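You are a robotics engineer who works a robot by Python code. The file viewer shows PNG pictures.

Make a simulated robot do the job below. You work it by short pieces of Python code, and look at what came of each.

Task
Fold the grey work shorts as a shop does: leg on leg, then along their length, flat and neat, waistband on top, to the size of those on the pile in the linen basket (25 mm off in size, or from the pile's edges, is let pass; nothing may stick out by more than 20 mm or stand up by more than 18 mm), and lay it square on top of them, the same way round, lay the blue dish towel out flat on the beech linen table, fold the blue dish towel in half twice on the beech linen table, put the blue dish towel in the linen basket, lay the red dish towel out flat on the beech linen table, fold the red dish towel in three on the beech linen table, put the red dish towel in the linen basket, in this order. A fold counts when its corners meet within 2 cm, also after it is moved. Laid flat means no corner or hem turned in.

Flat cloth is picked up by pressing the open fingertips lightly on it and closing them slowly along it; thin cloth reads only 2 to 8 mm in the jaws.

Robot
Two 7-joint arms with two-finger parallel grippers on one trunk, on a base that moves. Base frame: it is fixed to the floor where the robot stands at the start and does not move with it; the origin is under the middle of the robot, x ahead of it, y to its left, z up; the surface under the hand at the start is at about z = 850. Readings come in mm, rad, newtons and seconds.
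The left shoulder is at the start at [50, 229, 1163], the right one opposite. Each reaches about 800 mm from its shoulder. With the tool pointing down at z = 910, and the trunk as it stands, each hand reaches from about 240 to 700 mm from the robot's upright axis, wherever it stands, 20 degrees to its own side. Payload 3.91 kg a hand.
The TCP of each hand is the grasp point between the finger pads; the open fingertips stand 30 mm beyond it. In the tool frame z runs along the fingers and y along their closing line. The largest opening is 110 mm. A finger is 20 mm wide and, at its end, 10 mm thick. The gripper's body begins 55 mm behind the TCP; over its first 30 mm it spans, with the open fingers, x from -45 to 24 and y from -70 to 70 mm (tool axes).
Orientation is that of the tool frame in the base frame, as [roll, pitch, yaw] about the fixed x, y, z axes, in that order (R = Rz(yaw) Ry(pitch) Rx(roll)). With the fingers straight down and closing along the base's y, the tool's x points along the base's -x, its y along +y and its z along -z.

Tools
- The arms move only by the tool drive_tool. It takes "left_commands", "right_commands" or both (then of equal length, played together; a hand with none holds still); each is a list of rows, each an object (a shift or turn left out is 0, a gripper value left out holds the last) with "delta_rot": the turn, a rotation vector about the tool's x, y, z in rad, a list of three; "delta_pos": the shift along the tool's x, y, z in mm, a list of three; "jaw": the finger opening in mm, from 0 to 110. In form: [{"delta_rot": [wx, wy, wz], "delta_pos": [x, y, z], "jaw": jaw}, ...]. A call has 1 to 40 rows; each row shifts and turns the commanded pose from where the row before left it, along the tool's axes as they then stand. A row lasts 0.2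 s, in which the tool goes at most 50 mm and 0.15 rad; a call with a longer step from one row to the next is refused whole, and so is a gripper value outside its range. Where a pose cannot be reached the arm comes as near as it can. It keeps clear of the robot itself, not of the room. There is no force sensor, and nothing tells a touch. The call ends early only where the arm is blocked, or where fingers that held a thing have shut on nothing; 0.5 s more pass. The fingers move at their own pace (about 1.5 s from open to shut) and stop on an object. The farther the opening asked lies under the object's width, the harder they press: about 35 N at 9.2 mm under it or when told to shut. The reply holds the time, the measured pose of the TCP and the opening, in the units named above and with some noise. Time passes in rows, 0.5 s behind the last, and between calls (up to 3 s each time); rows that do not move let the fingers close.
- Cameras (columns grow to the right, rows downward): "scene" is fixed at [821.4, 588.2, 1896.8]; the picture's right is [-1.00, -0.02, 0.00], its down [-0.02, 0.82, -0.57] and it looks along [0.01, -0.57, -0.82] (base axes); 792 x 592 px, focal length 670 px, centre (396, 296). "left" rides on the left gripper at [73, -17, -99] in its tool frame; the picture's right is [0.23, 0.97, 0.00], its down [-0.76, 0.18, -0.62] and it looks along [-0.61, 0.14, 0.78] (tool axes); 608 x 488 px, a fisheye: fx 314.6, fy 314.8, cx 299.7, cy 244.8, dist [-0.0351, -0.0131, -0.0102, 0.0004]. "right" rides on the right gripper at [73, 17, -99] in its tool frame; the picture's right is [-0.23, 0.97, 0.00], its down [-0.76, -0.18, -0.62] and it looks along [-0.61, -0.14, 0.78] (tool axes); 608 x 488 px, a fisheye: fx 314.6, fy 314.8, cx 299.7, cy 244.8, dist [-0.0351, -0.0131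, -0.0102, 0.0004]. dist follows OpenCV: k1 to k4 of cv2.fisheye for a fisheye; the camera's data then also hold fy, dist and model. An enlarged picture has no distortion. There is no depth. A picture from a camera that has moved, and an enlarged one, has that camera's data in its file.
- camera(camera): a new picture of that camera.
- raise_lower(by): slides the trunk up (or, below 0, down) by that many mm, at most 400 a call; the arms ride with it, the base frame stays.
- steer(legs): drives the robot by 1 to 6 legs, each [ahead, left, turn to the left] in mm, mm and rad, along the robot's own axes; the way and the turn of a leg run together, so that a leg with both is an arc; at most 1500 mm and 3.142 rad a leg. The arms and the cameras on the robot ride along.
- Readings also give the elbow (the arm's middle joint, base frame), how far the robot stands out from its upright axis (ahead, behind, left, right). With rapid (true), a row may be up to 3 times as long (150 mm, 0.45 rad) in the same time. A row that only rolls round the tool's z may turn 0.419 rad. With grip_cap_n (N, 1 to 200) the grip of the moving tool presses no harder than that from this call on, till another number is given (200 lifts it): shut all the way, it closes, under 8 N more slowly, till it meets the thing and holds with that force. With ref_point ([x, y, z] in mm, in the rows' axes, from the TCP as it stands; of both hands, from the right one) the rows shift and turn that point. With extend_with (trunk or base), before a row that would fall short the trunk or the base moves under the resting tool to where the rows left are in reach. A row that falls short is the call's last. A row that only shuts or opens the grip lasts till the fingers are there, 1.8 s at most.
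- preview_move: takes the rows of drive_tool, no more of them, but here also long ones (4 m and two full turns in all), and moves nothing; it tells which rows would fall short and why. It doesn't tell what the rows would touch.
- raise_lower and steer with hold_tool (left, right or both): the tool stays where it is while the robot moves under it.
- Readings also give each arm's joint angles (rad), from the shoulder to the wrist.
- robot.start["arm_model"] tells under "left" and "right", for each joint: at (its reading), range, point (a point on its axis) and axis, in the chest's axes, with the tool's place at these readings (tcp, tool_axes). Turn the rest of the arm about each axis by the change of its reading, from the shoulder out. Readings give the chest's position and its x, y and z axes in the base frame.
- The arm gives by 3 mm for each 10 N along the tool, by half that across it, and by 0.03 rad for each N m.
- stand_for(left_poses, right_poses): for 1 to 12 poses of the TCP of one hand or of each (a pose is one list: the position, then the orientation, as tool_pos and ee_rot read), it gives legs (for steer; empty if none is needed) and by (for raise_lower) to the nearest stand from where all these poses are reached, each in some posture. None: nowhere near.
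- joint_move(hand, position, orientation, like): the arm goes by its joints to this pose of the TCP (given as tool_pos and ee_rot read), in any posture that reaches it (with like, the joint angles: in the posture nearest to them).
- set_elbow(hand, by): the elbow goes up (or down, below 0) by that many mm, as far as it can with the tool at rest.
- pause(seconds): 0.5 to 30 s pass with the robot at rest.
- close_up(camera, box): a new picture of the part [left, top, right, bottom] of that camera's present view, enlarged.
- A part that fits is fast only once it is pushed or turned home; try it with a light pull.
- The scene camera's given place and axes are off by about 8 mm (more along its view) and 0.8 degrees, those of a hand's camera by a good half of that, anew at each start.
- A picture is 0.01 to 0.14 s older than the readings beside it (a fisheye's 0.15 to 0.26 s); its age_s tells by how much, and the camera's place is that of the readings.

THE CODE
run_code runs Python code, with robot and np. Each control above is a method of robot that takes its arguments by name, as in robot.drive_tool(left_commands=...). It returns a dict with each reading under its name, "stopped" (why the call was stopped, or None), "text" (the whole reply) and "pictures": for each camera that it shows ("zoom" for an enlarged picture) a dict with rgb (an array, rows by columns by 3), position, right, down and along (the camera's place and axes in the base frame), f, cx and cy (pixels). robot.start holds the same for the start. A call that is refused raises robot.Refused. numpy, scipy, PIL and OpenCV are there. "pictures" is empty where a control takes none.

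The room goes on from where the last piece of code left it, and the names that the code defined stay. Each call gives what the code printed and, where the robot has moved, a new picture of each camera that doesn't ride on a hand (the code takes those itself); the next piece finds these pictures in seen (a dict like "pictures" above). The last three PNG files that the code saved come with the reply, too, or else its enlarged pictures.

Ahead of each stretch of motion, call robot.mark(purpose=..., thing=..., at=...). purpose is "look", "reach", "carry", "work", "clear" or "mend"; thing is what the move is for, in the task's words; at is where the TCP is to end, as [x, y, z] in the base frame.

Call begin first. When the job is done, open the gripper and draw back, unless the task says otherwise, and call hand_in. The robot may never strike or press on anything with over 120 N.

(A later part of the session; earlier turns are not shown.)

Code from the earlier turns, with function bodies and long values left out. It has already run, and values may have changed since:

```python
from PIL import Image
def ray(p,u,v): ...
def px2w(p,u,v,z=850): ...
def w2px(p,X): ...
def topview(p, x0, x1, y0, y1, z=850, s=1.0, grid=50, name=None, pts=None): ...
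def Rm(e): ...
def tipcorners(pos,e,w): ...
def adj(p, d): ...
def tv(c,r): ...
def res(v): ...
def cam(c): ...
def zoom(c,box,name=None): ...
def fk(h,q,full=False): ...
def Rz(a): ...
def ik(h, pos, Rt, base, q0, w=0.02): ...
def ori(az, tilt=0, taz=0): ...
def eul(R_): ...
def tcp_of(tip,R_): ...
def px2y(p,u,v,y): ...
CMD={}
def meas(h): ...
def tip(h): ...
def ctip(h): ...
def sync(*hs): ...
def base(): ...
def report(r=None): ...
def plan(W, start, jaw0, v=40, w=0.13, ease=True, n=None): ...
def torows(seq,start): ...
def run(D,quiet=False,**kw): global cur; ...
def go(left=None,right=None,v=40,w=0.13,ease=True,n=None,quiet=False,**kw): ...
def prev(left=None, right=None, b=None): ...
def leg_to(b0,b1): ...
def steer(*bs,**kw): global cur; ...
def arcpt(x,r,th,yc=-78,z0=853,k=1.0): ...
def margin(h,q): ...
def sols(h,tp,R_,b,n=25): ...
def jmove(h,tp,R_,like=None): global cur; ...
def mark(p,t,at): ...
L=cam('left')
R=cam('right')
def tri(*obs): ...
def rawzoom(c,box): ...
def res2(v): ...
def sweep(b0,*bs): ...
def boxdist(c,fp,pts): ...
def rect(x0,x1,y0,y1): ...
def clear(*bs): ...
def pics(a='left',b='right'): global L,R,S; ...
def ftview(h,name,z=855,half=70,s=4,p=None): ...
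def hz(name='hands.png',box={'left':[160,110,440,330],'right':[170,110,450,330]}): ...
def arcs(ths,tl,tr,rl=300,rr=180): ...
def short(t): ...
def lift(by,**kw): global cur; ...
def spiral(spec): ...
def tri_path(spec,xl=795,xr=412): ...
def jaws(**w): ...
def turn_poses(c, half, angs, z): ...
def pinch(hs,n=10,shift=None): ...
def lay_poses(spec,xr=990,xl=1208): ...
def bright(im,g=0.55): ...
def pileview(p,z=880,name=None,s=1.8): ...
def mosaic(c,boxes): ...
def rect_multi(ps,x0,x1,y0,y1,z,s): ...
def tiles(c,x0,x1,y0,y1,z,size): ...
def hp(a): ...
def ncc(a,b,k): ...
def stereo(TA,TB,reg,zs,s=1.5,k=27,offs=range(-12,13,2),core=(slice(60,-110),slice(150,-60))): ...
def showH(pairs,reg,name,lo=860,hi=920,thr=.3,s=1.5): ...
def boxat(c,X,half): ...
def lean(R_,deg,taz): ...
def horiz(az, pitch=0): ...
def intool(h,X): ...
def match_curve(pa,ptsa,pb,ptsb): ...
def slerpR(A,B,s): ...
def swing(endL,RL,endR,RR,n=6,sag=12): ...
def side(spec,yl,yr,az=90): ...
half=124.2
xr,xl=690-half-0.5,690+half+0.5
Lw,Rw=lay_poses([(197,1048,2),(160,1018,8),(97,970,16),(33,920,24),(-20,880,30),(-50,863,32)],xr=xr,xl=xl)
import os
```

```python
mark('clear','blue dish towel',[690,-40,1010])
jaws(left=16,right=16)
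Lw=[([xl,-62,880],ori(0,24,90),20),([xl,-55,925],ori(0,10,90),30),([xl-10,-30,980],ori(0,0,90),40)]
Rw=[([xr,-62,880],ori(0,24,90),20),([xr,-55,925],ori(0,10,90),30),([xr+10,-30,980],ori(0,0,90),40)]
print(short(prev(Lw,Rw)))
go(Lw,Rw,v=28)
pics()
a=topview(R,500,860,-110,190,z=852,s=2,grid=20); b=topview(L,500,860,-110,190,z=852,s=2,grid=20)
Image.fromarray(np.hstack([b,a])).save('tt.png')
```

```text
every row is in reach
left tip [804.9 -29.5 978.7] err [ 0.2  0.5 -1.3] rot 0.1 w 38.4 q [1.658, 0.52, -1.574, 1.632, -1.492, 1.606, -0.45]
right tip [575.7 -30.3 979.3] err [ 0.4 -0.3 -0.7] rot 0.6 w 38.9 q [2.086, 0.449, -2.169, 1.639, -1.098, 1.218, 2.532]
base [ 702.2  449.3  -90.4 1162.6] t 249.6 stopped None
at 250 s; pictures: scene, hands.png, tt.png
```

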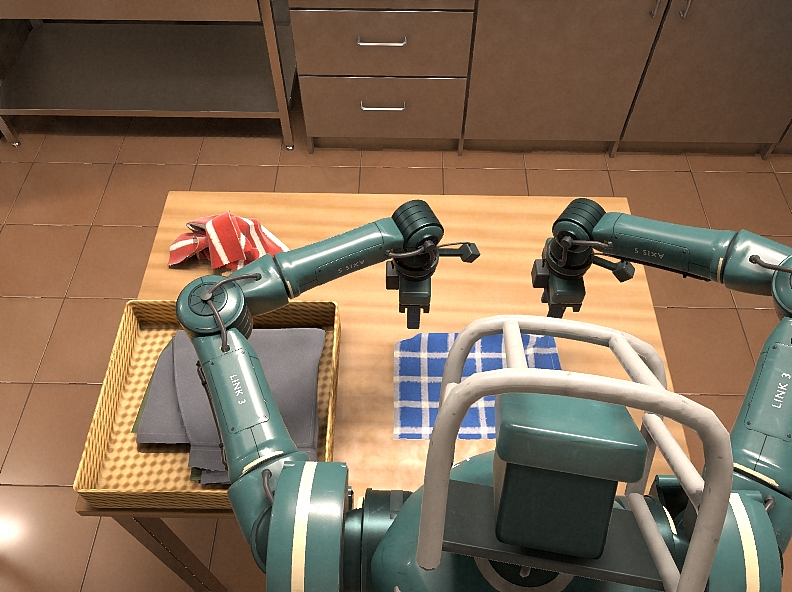

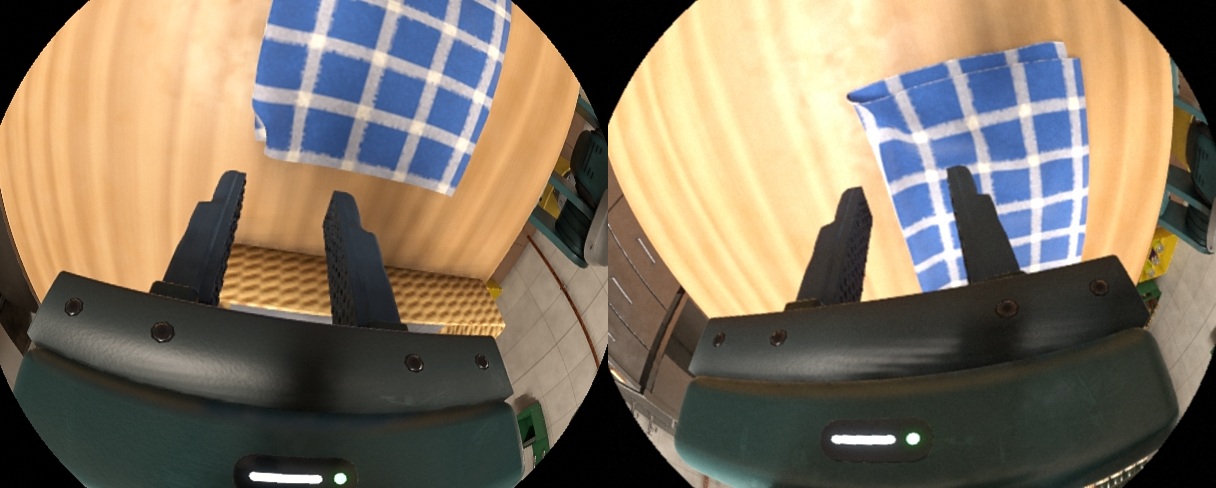

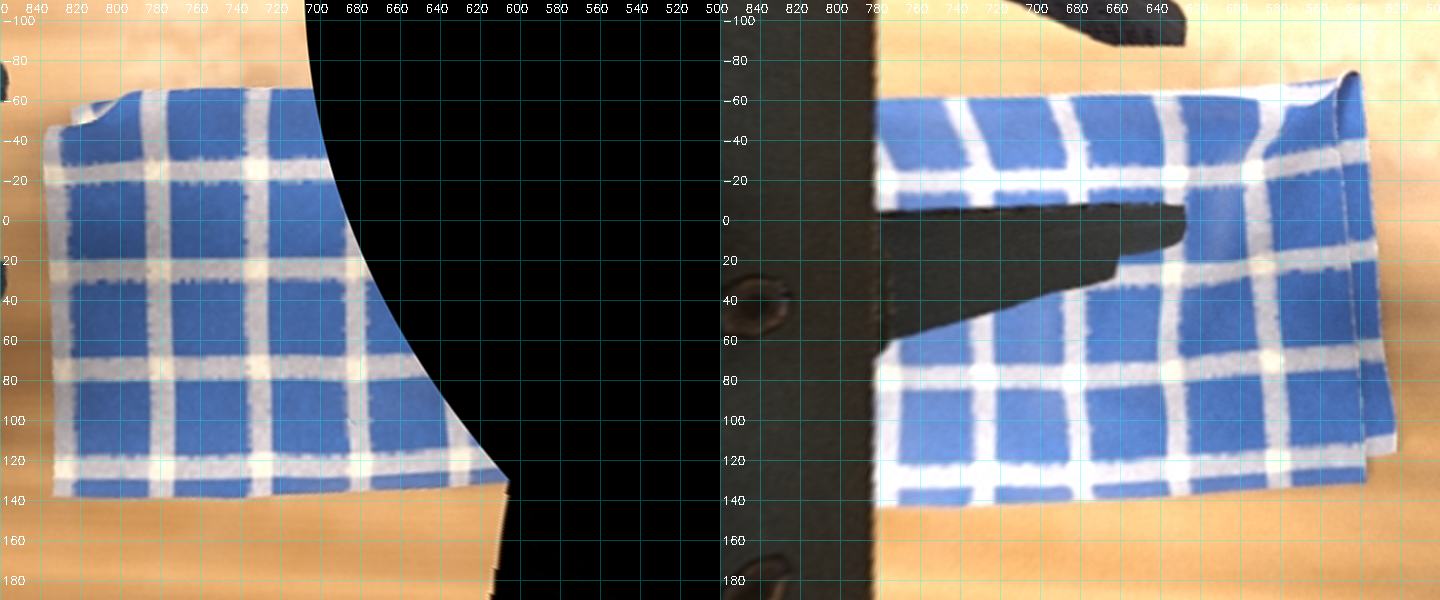

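```python
a=zoom('right',[220,50,340,170],'zr.png'); b=zoom('left',[220,70,340,190],'zl.png'); c=zoom('right',[390,20,490,120],'zr2.png')
```

```text
at 250 s; pictures: zr.png, zl.png, zr2.png
```

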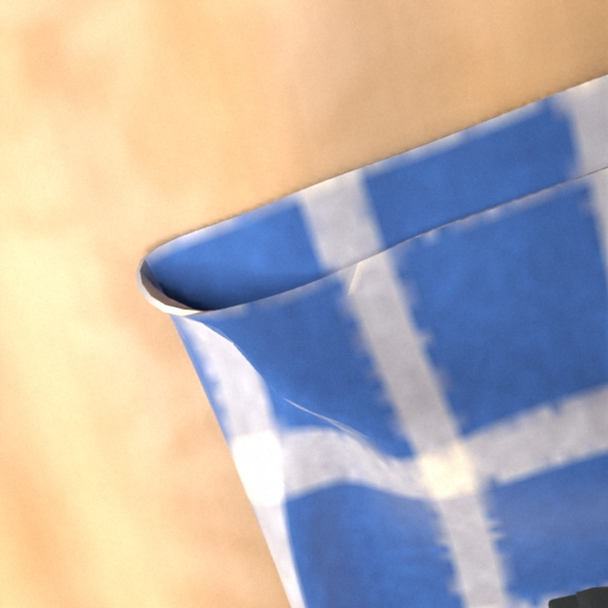

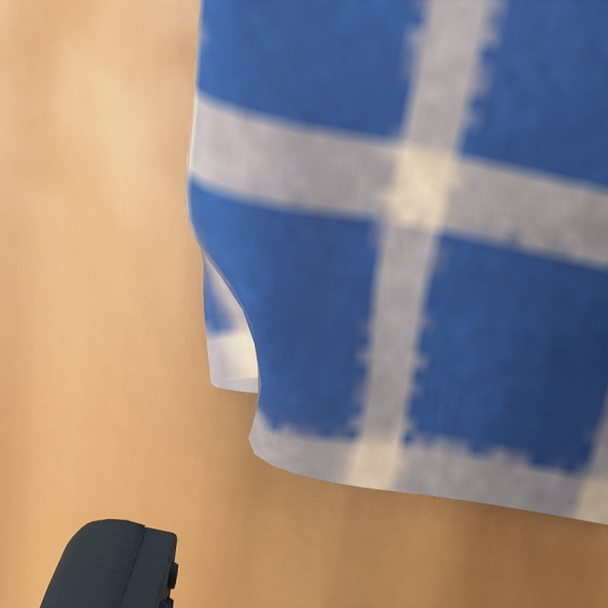

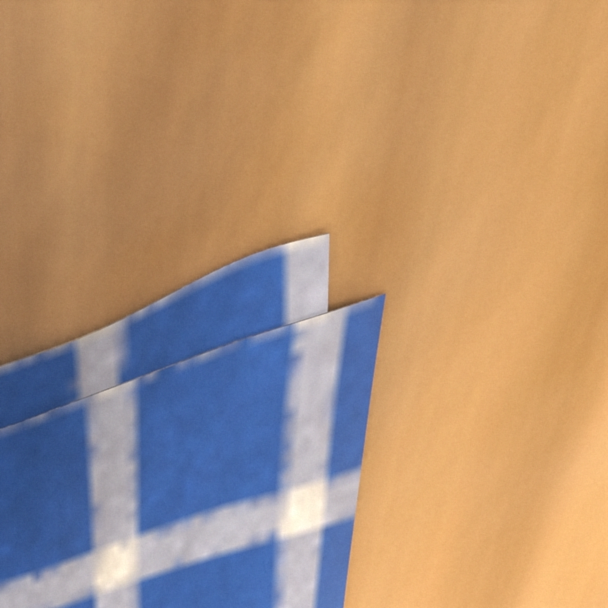

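```python
a=zoom('scene',[380,400,450,452],'zs.png'); b=zoom('left',[410,110,510,210],'zl.png'); c=zoom('scene',[380,320,450,372],'zs2.png')
```

```text
at 250 s; pictures: zs.png, zl.png, zs2.png
```

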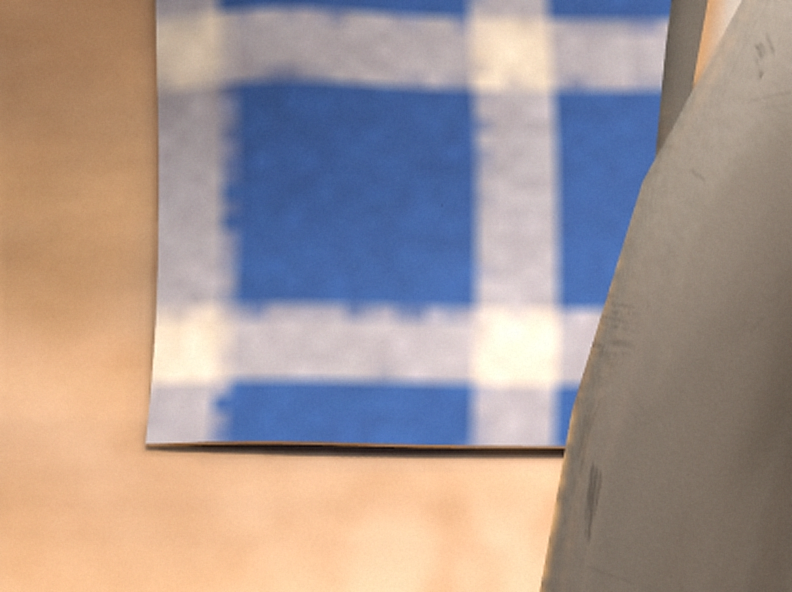

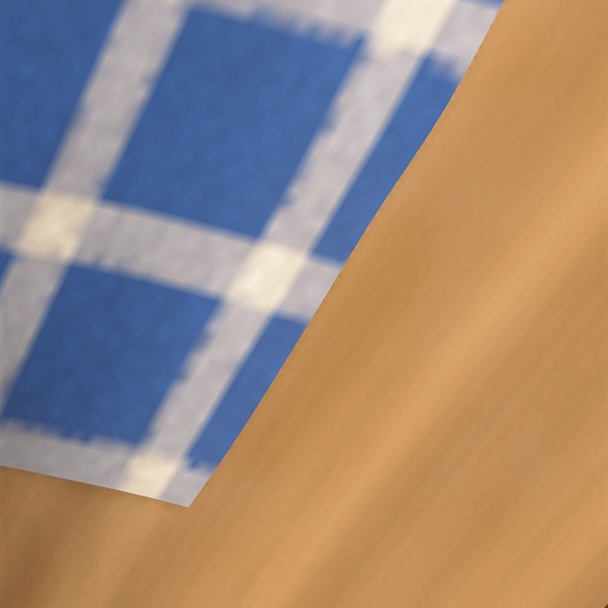

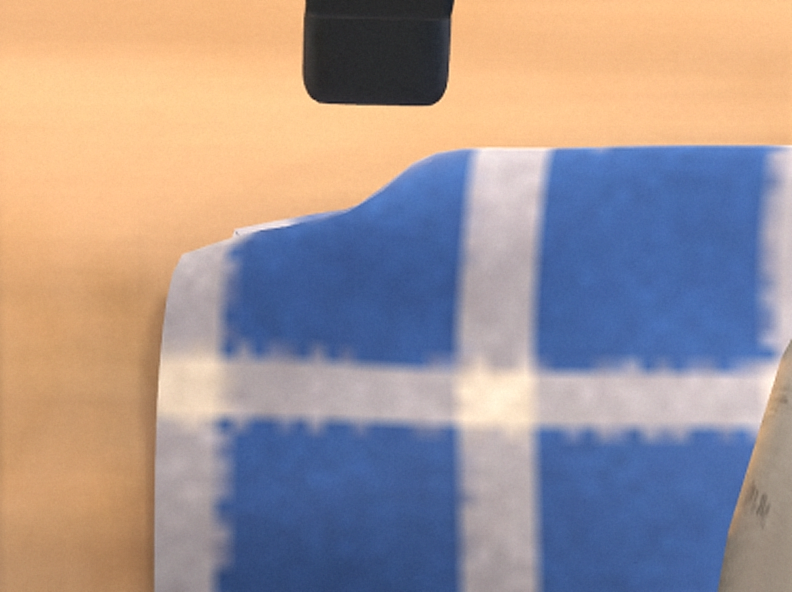

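```python
mark('mend','blue dish towel',[563,137,882])
Rw=[([568,70,950],ori(50),28),([563,130,895],ori(90),20),([563,136,872],ori(94),20)]
print(short(prev(None,Rw)))
go(right=Rw,v=36,w=0.14)
R=cam('right')
ftview('right','ft.png',z=852,half=70,s=5,p=R); Image.fromarray(R['rgb']).save('r.png')
```

```text
every row is in reach
left tip [804.9 -29.6 978.6] err [ 0.2  0.4 -1.4] rot 0.1 w 38.4 q [1.656, 0.52, -1.574, 1.63, -1.492, 1.606, -0.452]
right tip [563.8 136.3 871.2] err [ 0.8  0.3 -0.8] rot 0.4 w 18.9 q [1.941, 0.609, -2.248, 2.285, -1.623, 1.03, 1.511]
base [ 702.2  449.3  -90.4 1162.7] t 253.0 stopped None
at 253 s; pictures: scene, ft.png, r.png
```

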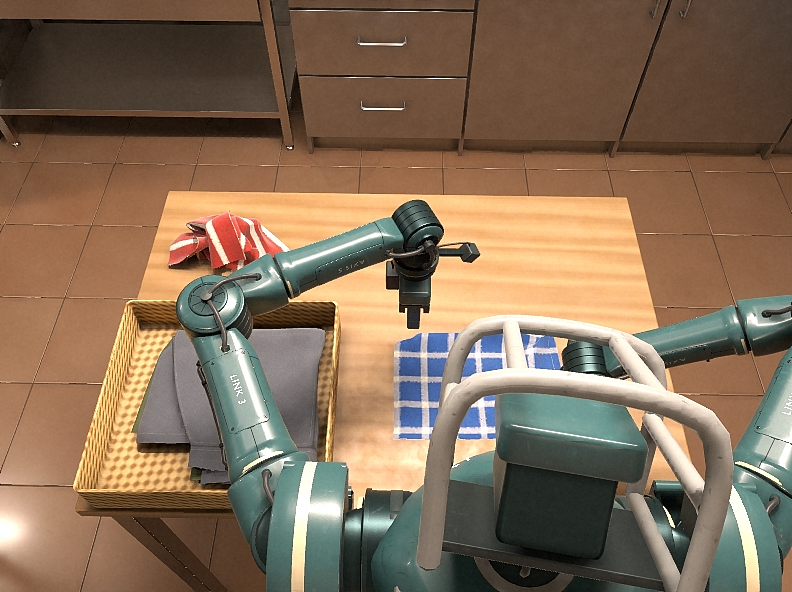

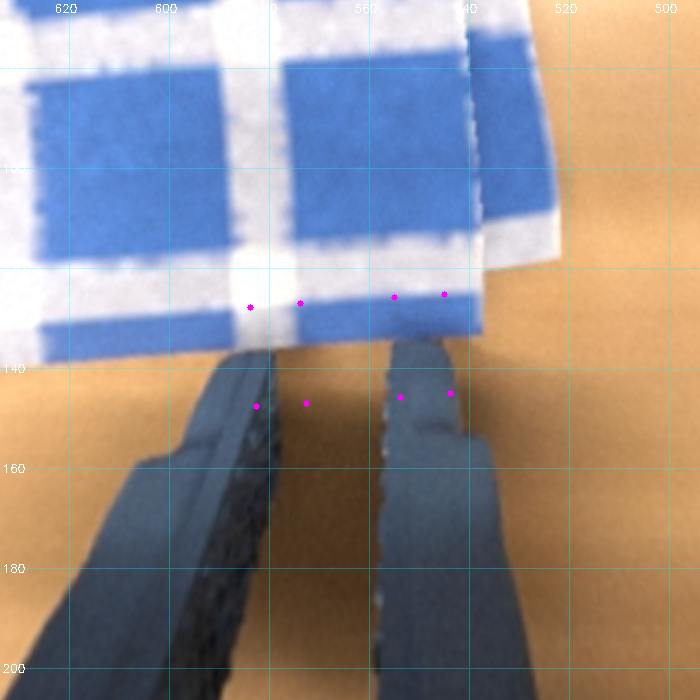

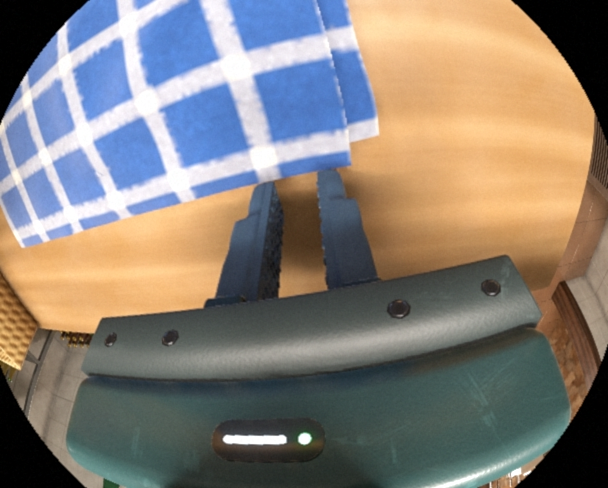

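```python
R94=ori(95)
mark('mend','blue dish towel',[546,127,882])
go(right=[([562.5,137,851.5],R94,20)],v=8,quiet=True); report()
go(right=[([553,136,851.5],R94,20),([547,133,851.5],R94,20),([546,126,851.5],R94,20)],v=3)
pics()
a=topview(R,500,700,-20,180,z=852,s=3,grid=20); b=topview(L,640,860,-90,160,z=852,s=2.4,grid=20)
Image.fromarray(np.hstack([b,a])).save('tt.png')
```

```text
left tip [805.  -29.4 978.9] err [ 0.3  0.6 -1.1] rot 0.1 w 38.4 q [1.658, 0.52, -1.574, 1.63, -1.491, 1.607, -0.452]
right tip [563.4 136.6 853.5] err [ 0.9 -0.4  2. ] rot 0.3 w 19.1 q [1.854, 0.625, -2.224, 2.272, -1.705, 1.054, 1.518]
base [ 702.3  449.6  -90.4 1162.2] t 254.2 stopped None
left tip [805.1 -29.1 978.7] err [ 0.4  0.9 -1.3] rot 0.1 w 38.4 q [1.655, 0.52, -1.576, 1.63, -1.494, 1.604, -0.452]
right tip [547.6 126.6 853.5] err [1.6 0.6 2. ] rot 0.3 w 18.9 q [1.81, 0.712, -2.183, 2.255, -1.721, 1.101, 1.429]
base [ 702.3  449.7  -90.4 1163.7] t 256.5 stopped None
at 257 s; pictures: scene, hands.png, tt.png
```

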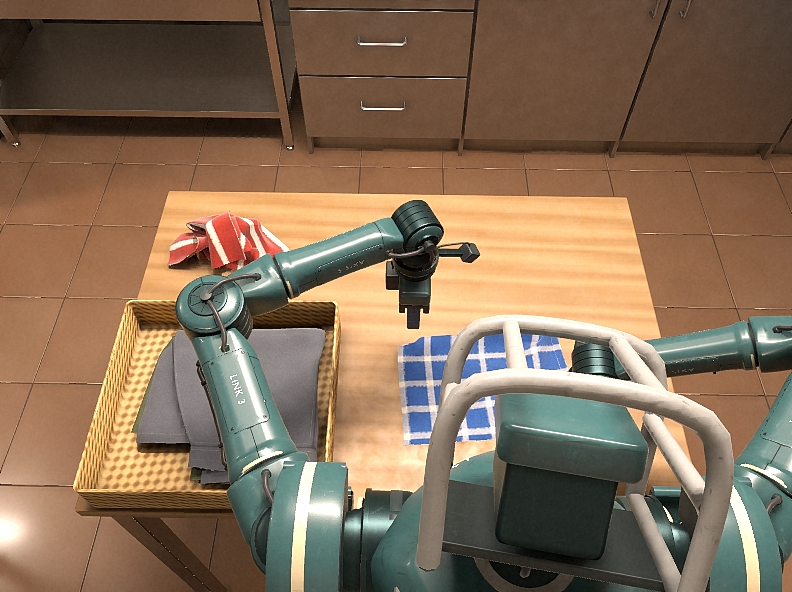

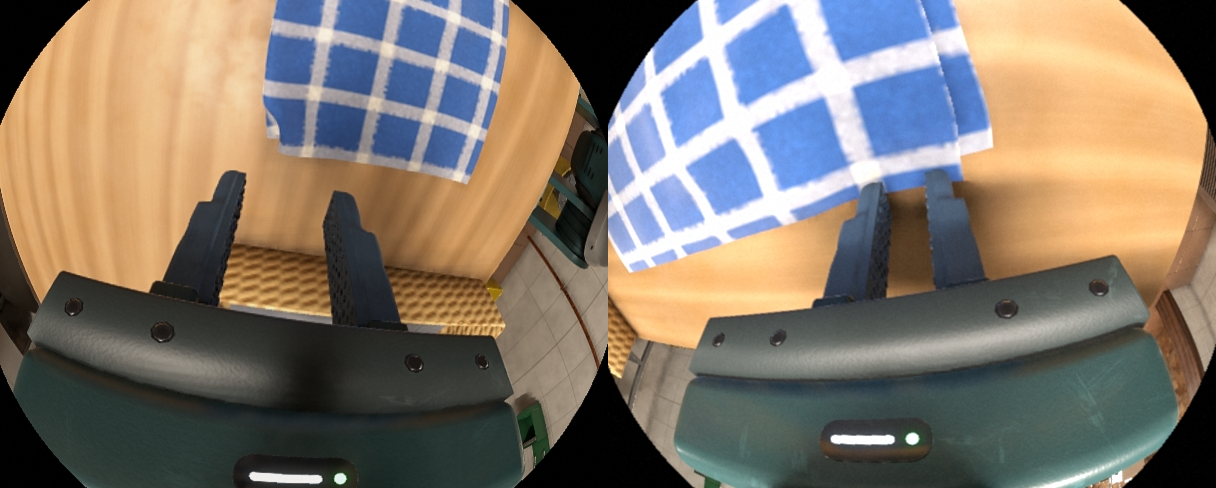

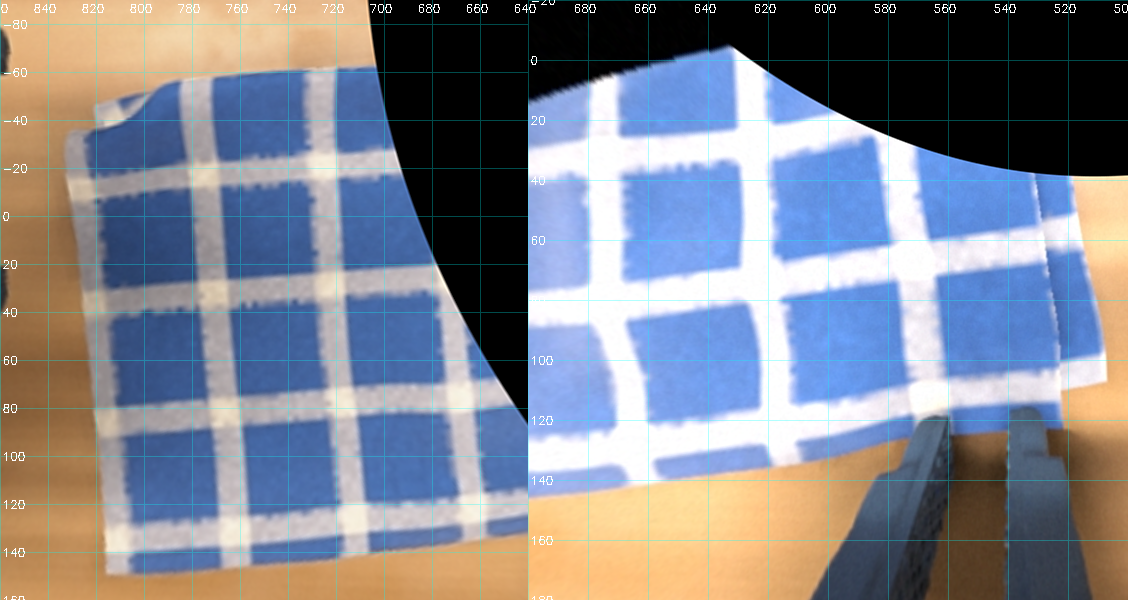

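```python
mark('mend','blue dish towel',[818,125,882])
Lw=[([812,70,940],ori(4),32),([818,120,895],ori(5),28),([818,124,872],ori(5),26)]
print(short(prev(Lw,None)))
go(left=Lw,v=36,w=0.14)
L=cam('left')
ftview('left','ft.png',z=852,half=70,s=5,p=L); Image.fromarray(L['rgb']).save('r.png')
```

```text
every row is in reach
left tip [818.5 125.1 870.7] err [ 0.5  1.1 -1.3] rot 0.3 w 26.0 q [1.489, 0.7, -1.751, 2.232, -1.765, 1.429, 0.08]
right tip [547.4 126.2 853.5] err [1.4 0.2 2. ] rot 0.3 w 18.9 q [1.815, 0.714, -2.182, 2.257, -1.716, 1.105, 1.428]
base [ 702.3  449.6  -90.4 1161.4] t 258.8 stopped None
at 259 s; pictures: scene, ft.png, r.png
```

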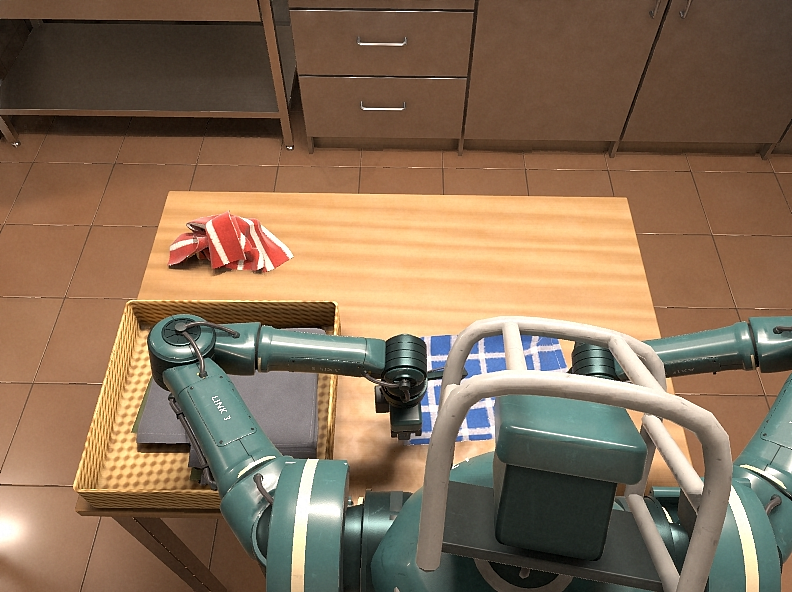

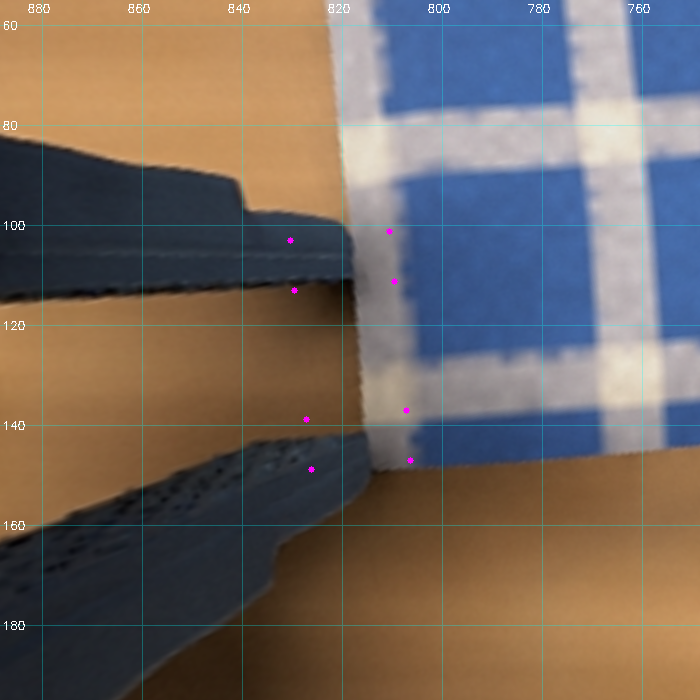

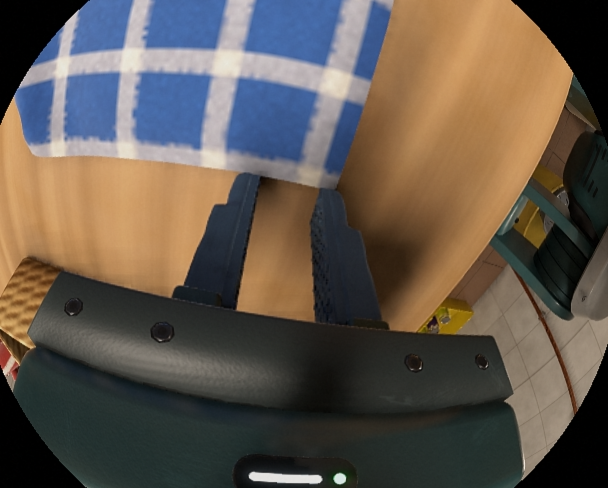

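```python
mark('mend','blue dish towel',[817,112,882])
go(left=[([815.5,123,851],ori(5),26)],v=8,quiet=True); report()
pinch(['left','right'],6,shift={'left':[1,-11,0],'right':[9,0.8,0]})
pics()
```

```text
left tip [815.7 123.3 853.6] err [0.2 0.3 2.6] rot 0.3 w 26.0 q [1.452, 0.686, -1.775, 2.208, -1.817, 1.405, 0.08]
right tip [547.4 126.2 853.5] err [1.4 0.2 2. ] rot 0.4 w 18.9 q [1.813, 0.714, -2.182, 2.257, -1.717, 1.103, 1.428]
base [ 702.3  450.1  -90.4 1161.6] t 260.0 stopped None
left tip [815.9 114.3 853.4] err [-0.6  2.3  2.4] rot 0.3 w 0.0 q [1.452, 0.688, -1.766, 2.176, -1.803, 1.396, 0.04]
right tip [554.9 126.9 853.3] err [-0.1  0.1  1.8] rot 0.2 w 0.0 q [1.806, 0.684, -2.168, 2.25, -1.714, 1.108, 1.454]
base [ 701.9  450.1  -90.4 1161.5] t 261.6 stopped None
at 262 s; pictures: scene, hands.png
```

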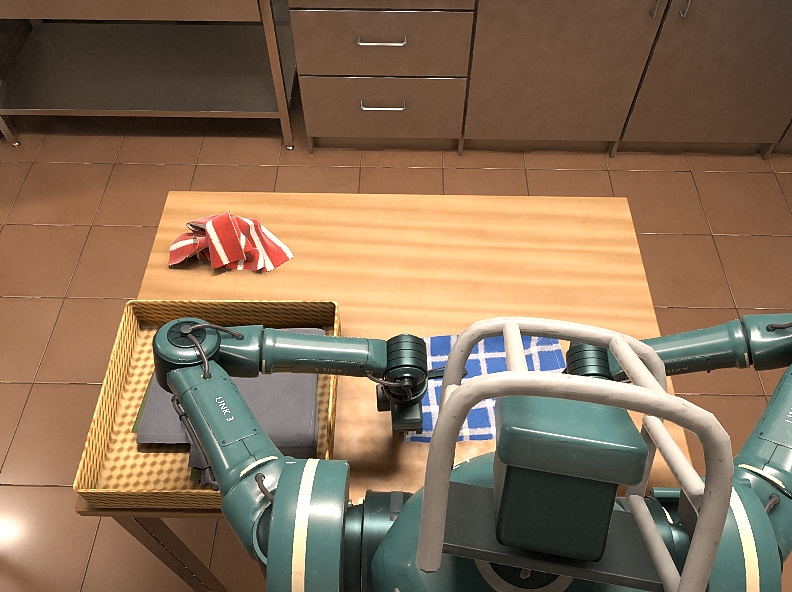

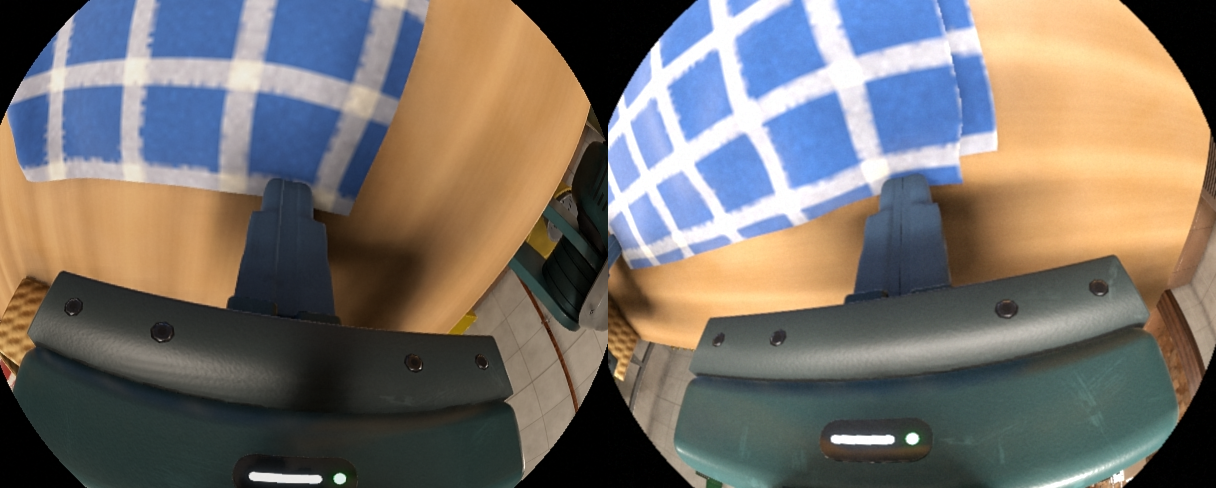

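```python
mark('mend','blue dish towel',[817,113,890])
go(left=[([816.5,112,860],ori(5),0),([816.5,112,864],ori(5),24),([816.5,112,864],ori(5),48)],right=[([555.5,127,860],R94,0),([558,127.5,864],R94,24),([559,127.5,864],R94,48)],n=5,ease=False)
pics()
a=ftview('left',None,z=852,half=70,s=4,p=L); b=ftview('right',None,z=852,half=70,s=4,p=R)
Image.fromarray(np.hstack([a,b])).save('tt.png')
```

```text
left tip [816.3 112.9 862.5] err [-0.2  0.9 -1.5] rot 0.1 w 48.1 q [1.47, 0.689, -1.752, 2.183, -1.777, 1.417, 0.042]
right tip [560.1 127.7 863.6] err [ 1.1  0.2 -0.4] rot 0.4 w 47.8 q [1.824, 0.675, -2.143, 2.255, -1.674, 1.127, 1.454]
base [ 702.1  449.1  -90.4 1161.4] t 263.1 stopped None
at 263 s; pictures: scene, hands.png, tt.png
```

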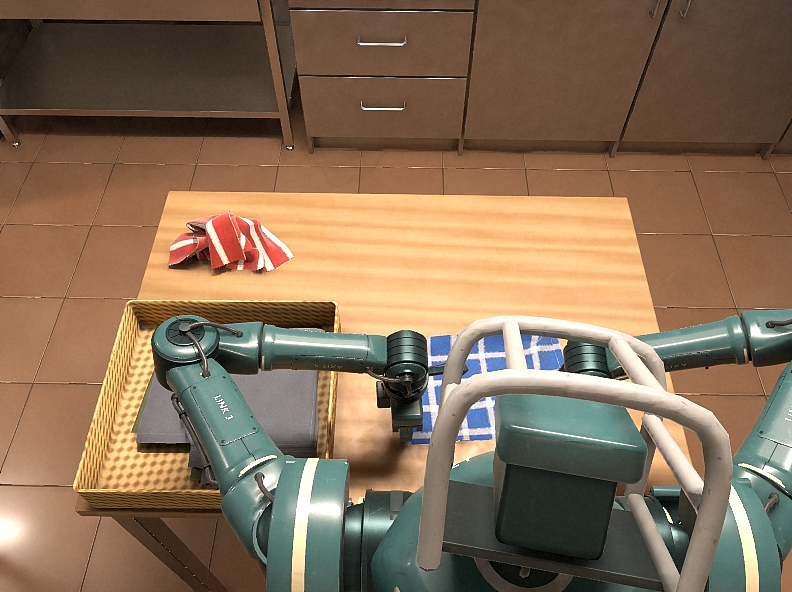

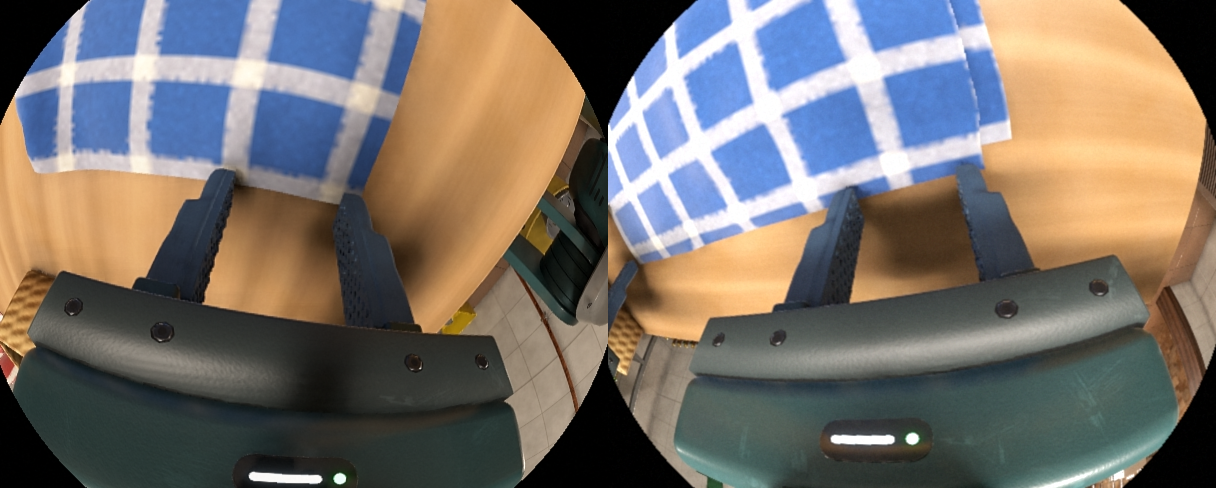

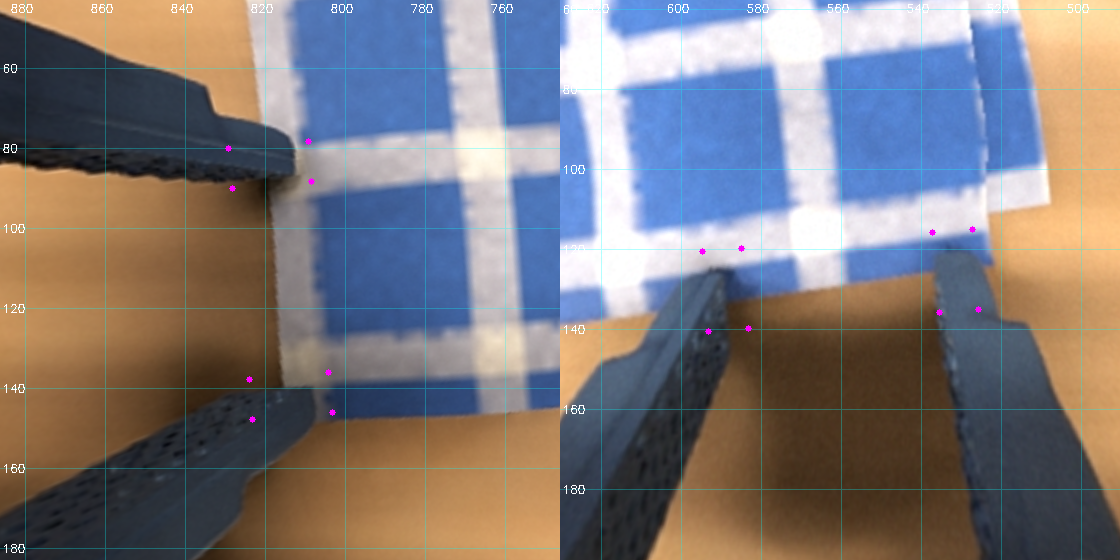

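```python
R98=ori(98)
go(left=[([816,112,850],ori(4),48)],right=[([559,129,850],R98,48)],v=7,quiet=True); report()
pinch(['left','right'],11,shift={'left':[1.5,-23,0],'right':[22.5,3.2,0]})
pics()
```

```text
left tip [816.4 112.1 853.6] err [0.4 0.1 3.6] rot 0.5 w 48.1 q [1.45, 0.686, -1.766, 2.175, -1.81, 1.401, 0.024]
right tip [560.2 129.1 853.5] err [1.2 0.1 3.5] rot 0.3 w 47.8 q [1.798, 0.667, -2.159, 2.251, -1.719, 1.115, 1.426]
base [ 702.4  450.1  -90.4 1161.9] t 264.4 stopped None
left tip [816.4  91.7 854. ] err [-1.1  2.7  4. ] rot 0.6 w 7.6 q [1.449, 0.679, -1.754, 2.093, -1.78, 1.386, -0.059]
right tip [582.2 132.5 853.3] err [0.7 0.3 3.3] rot 0.2 w 5.3 q [1.778, 0.583, -2.138, 2.231, -1.716, 1.112, 1.487]
base [ 701.8  450.6  -90.4 1164.4] t 267.1 stopped None
at 267 s; pictures: scene, hands.png
```

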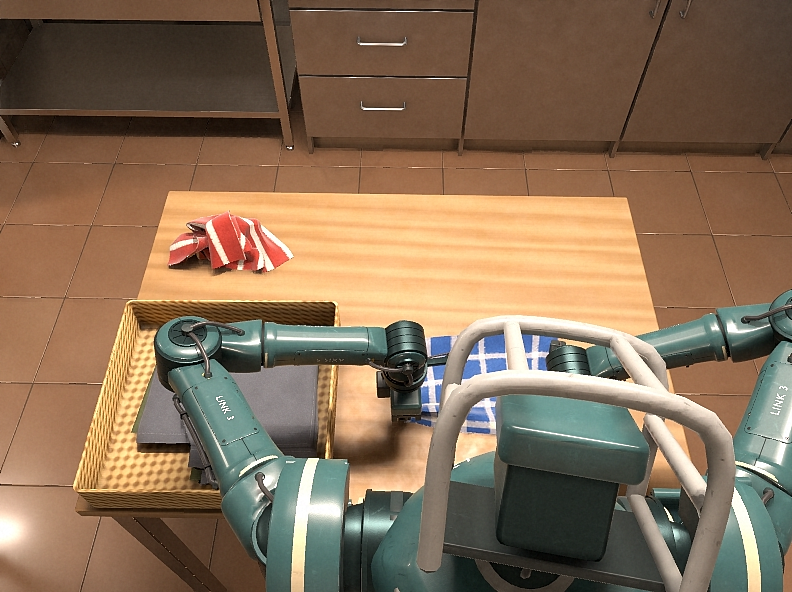

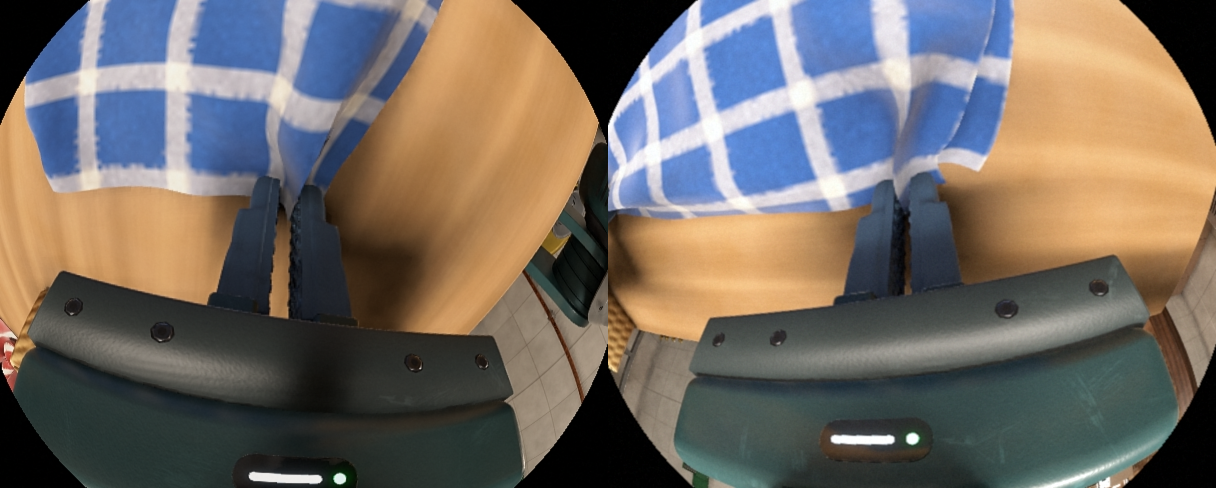

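```python
run({h:[(CMD[h][0]+np.array([0,0,3.]),CMD[h][1],0.)]*2 for h in('left','right')})
pics()
a=zoom('left',[220,110,380,270],None); b=zoom('right',[230,100,400,270],None)
Image.fromarray(np.hstack([a['rgb'],b['rgb']])).save('tt.png')
```

```text
left tip [817.   89.9 854.3] err [-0.5  0.9  1.3] rot 0.5 w 6.9 q [1.45, 0.679, -1.752, 2.091, -1.777, 1.389, -0.059]
right tip [582.6 132.8 853.7] err [1.1 0.6 0.7] rot 0.1 w 2.3 q [1.78, 0.581, -2.136, 2.234, -1.714, 1.114, 1.491]
base [ 702.   449.8  -90.4 1164.3] t 268.0 stopped None
at 268 s; pictures: scene, hands.png, tt.png
```

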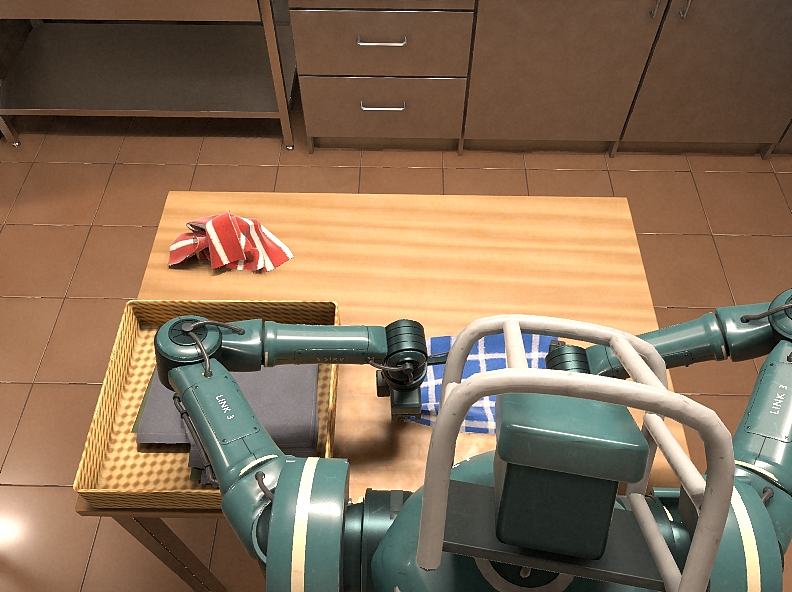

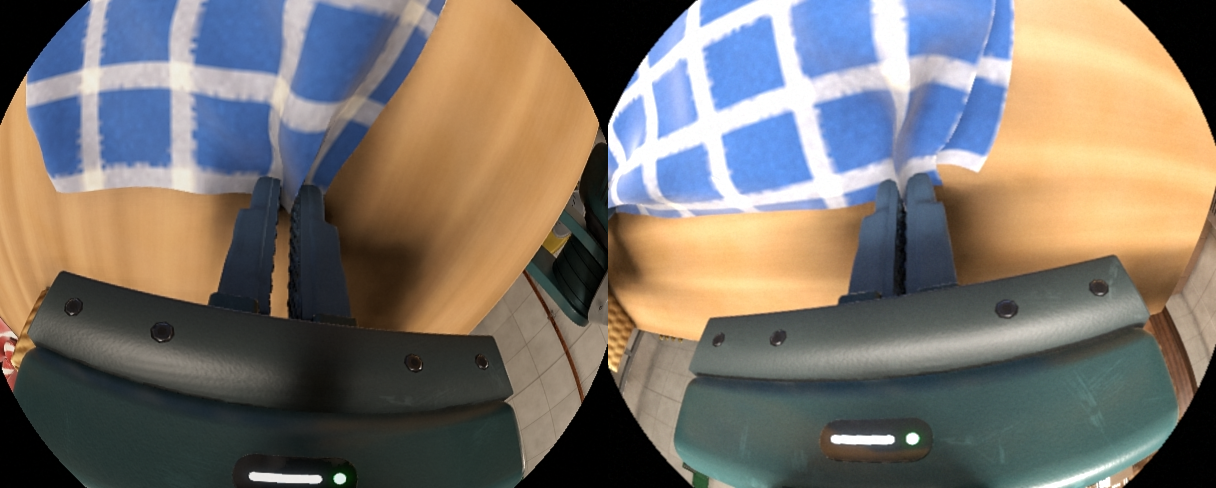

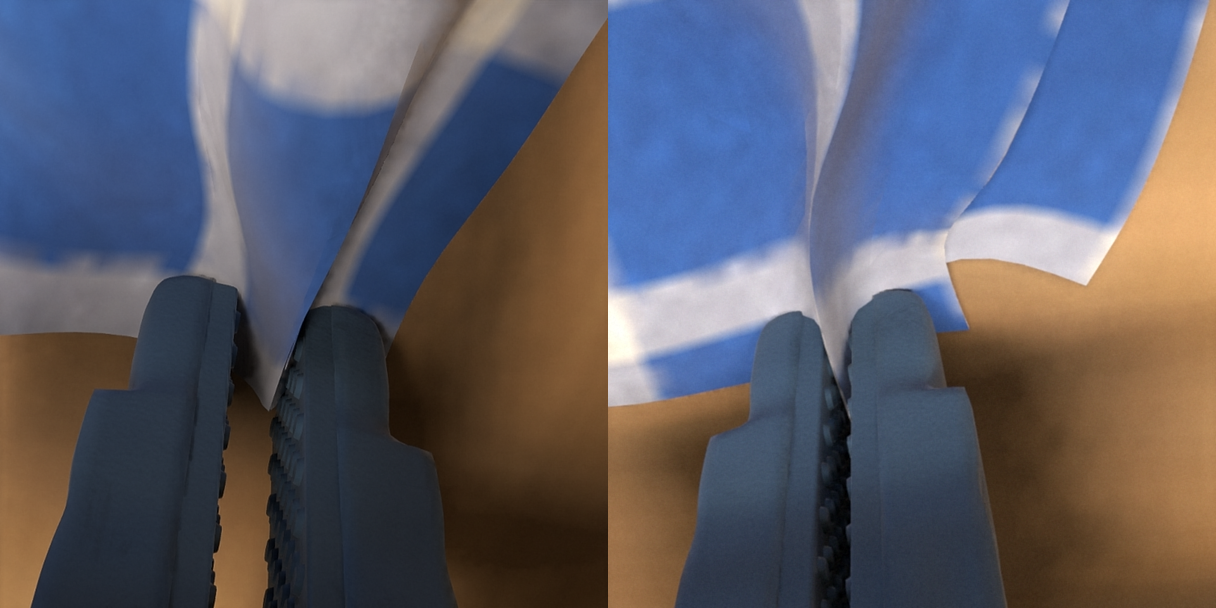

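```python
mark('mend','blue dish towel',[700,40,990])
go(left=[([818,82,880],ori(4)),([820,62,915],ori(4))],right=[([582,125,882],R98),([583,100,925],R98)],v=14)
pics()
zoom('scene',[370,310,520,460],'zs.png')
```

```text
left tip [820.4  63.2 913.4] err [ 0.4  1.2 -1.6] rot 0.4 w 2.5 q [1.585, 0.677, -1.684, 2.035, -1.602, 1.475, -0.138]
right tip [583.9 100.2 924.5] err [ 0.9  0.2 -0.5] rot 0.1 w 2.3 q [1.927, 0.62, -2.019, 2.168, -1.456, 1.222, 1.318]
base [ 702.   449.2  -90.4 1162.4] t 270.7 stopped None
at 271 s; pictures: scene, hands.png, zs.png
```

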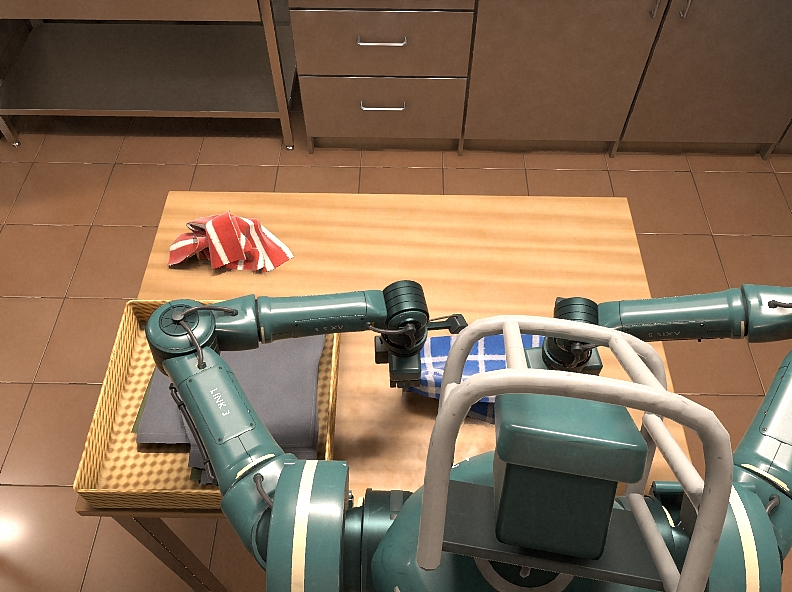

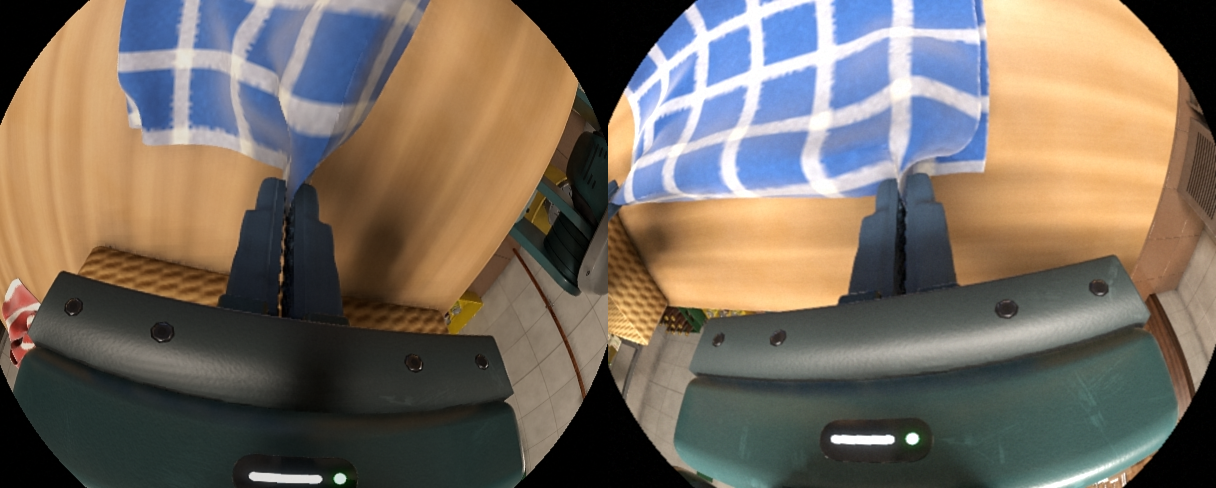

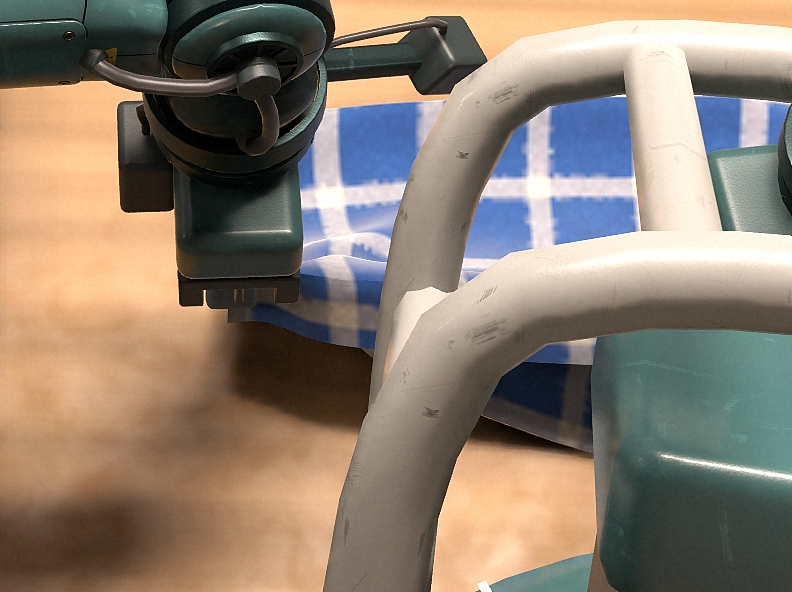

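```python
a=zoom('right',[0,110,140,250],'a.png'); b=zoom('left',[230,60,400,230],'b.png')
c=zoom('scene',[392,365,462,425],None); Image.fromarray(bright(c['rgb'],0.55)).save('zs.png')
```

```text
at 271 s; pictures: a.png, b.png, zs.png
```

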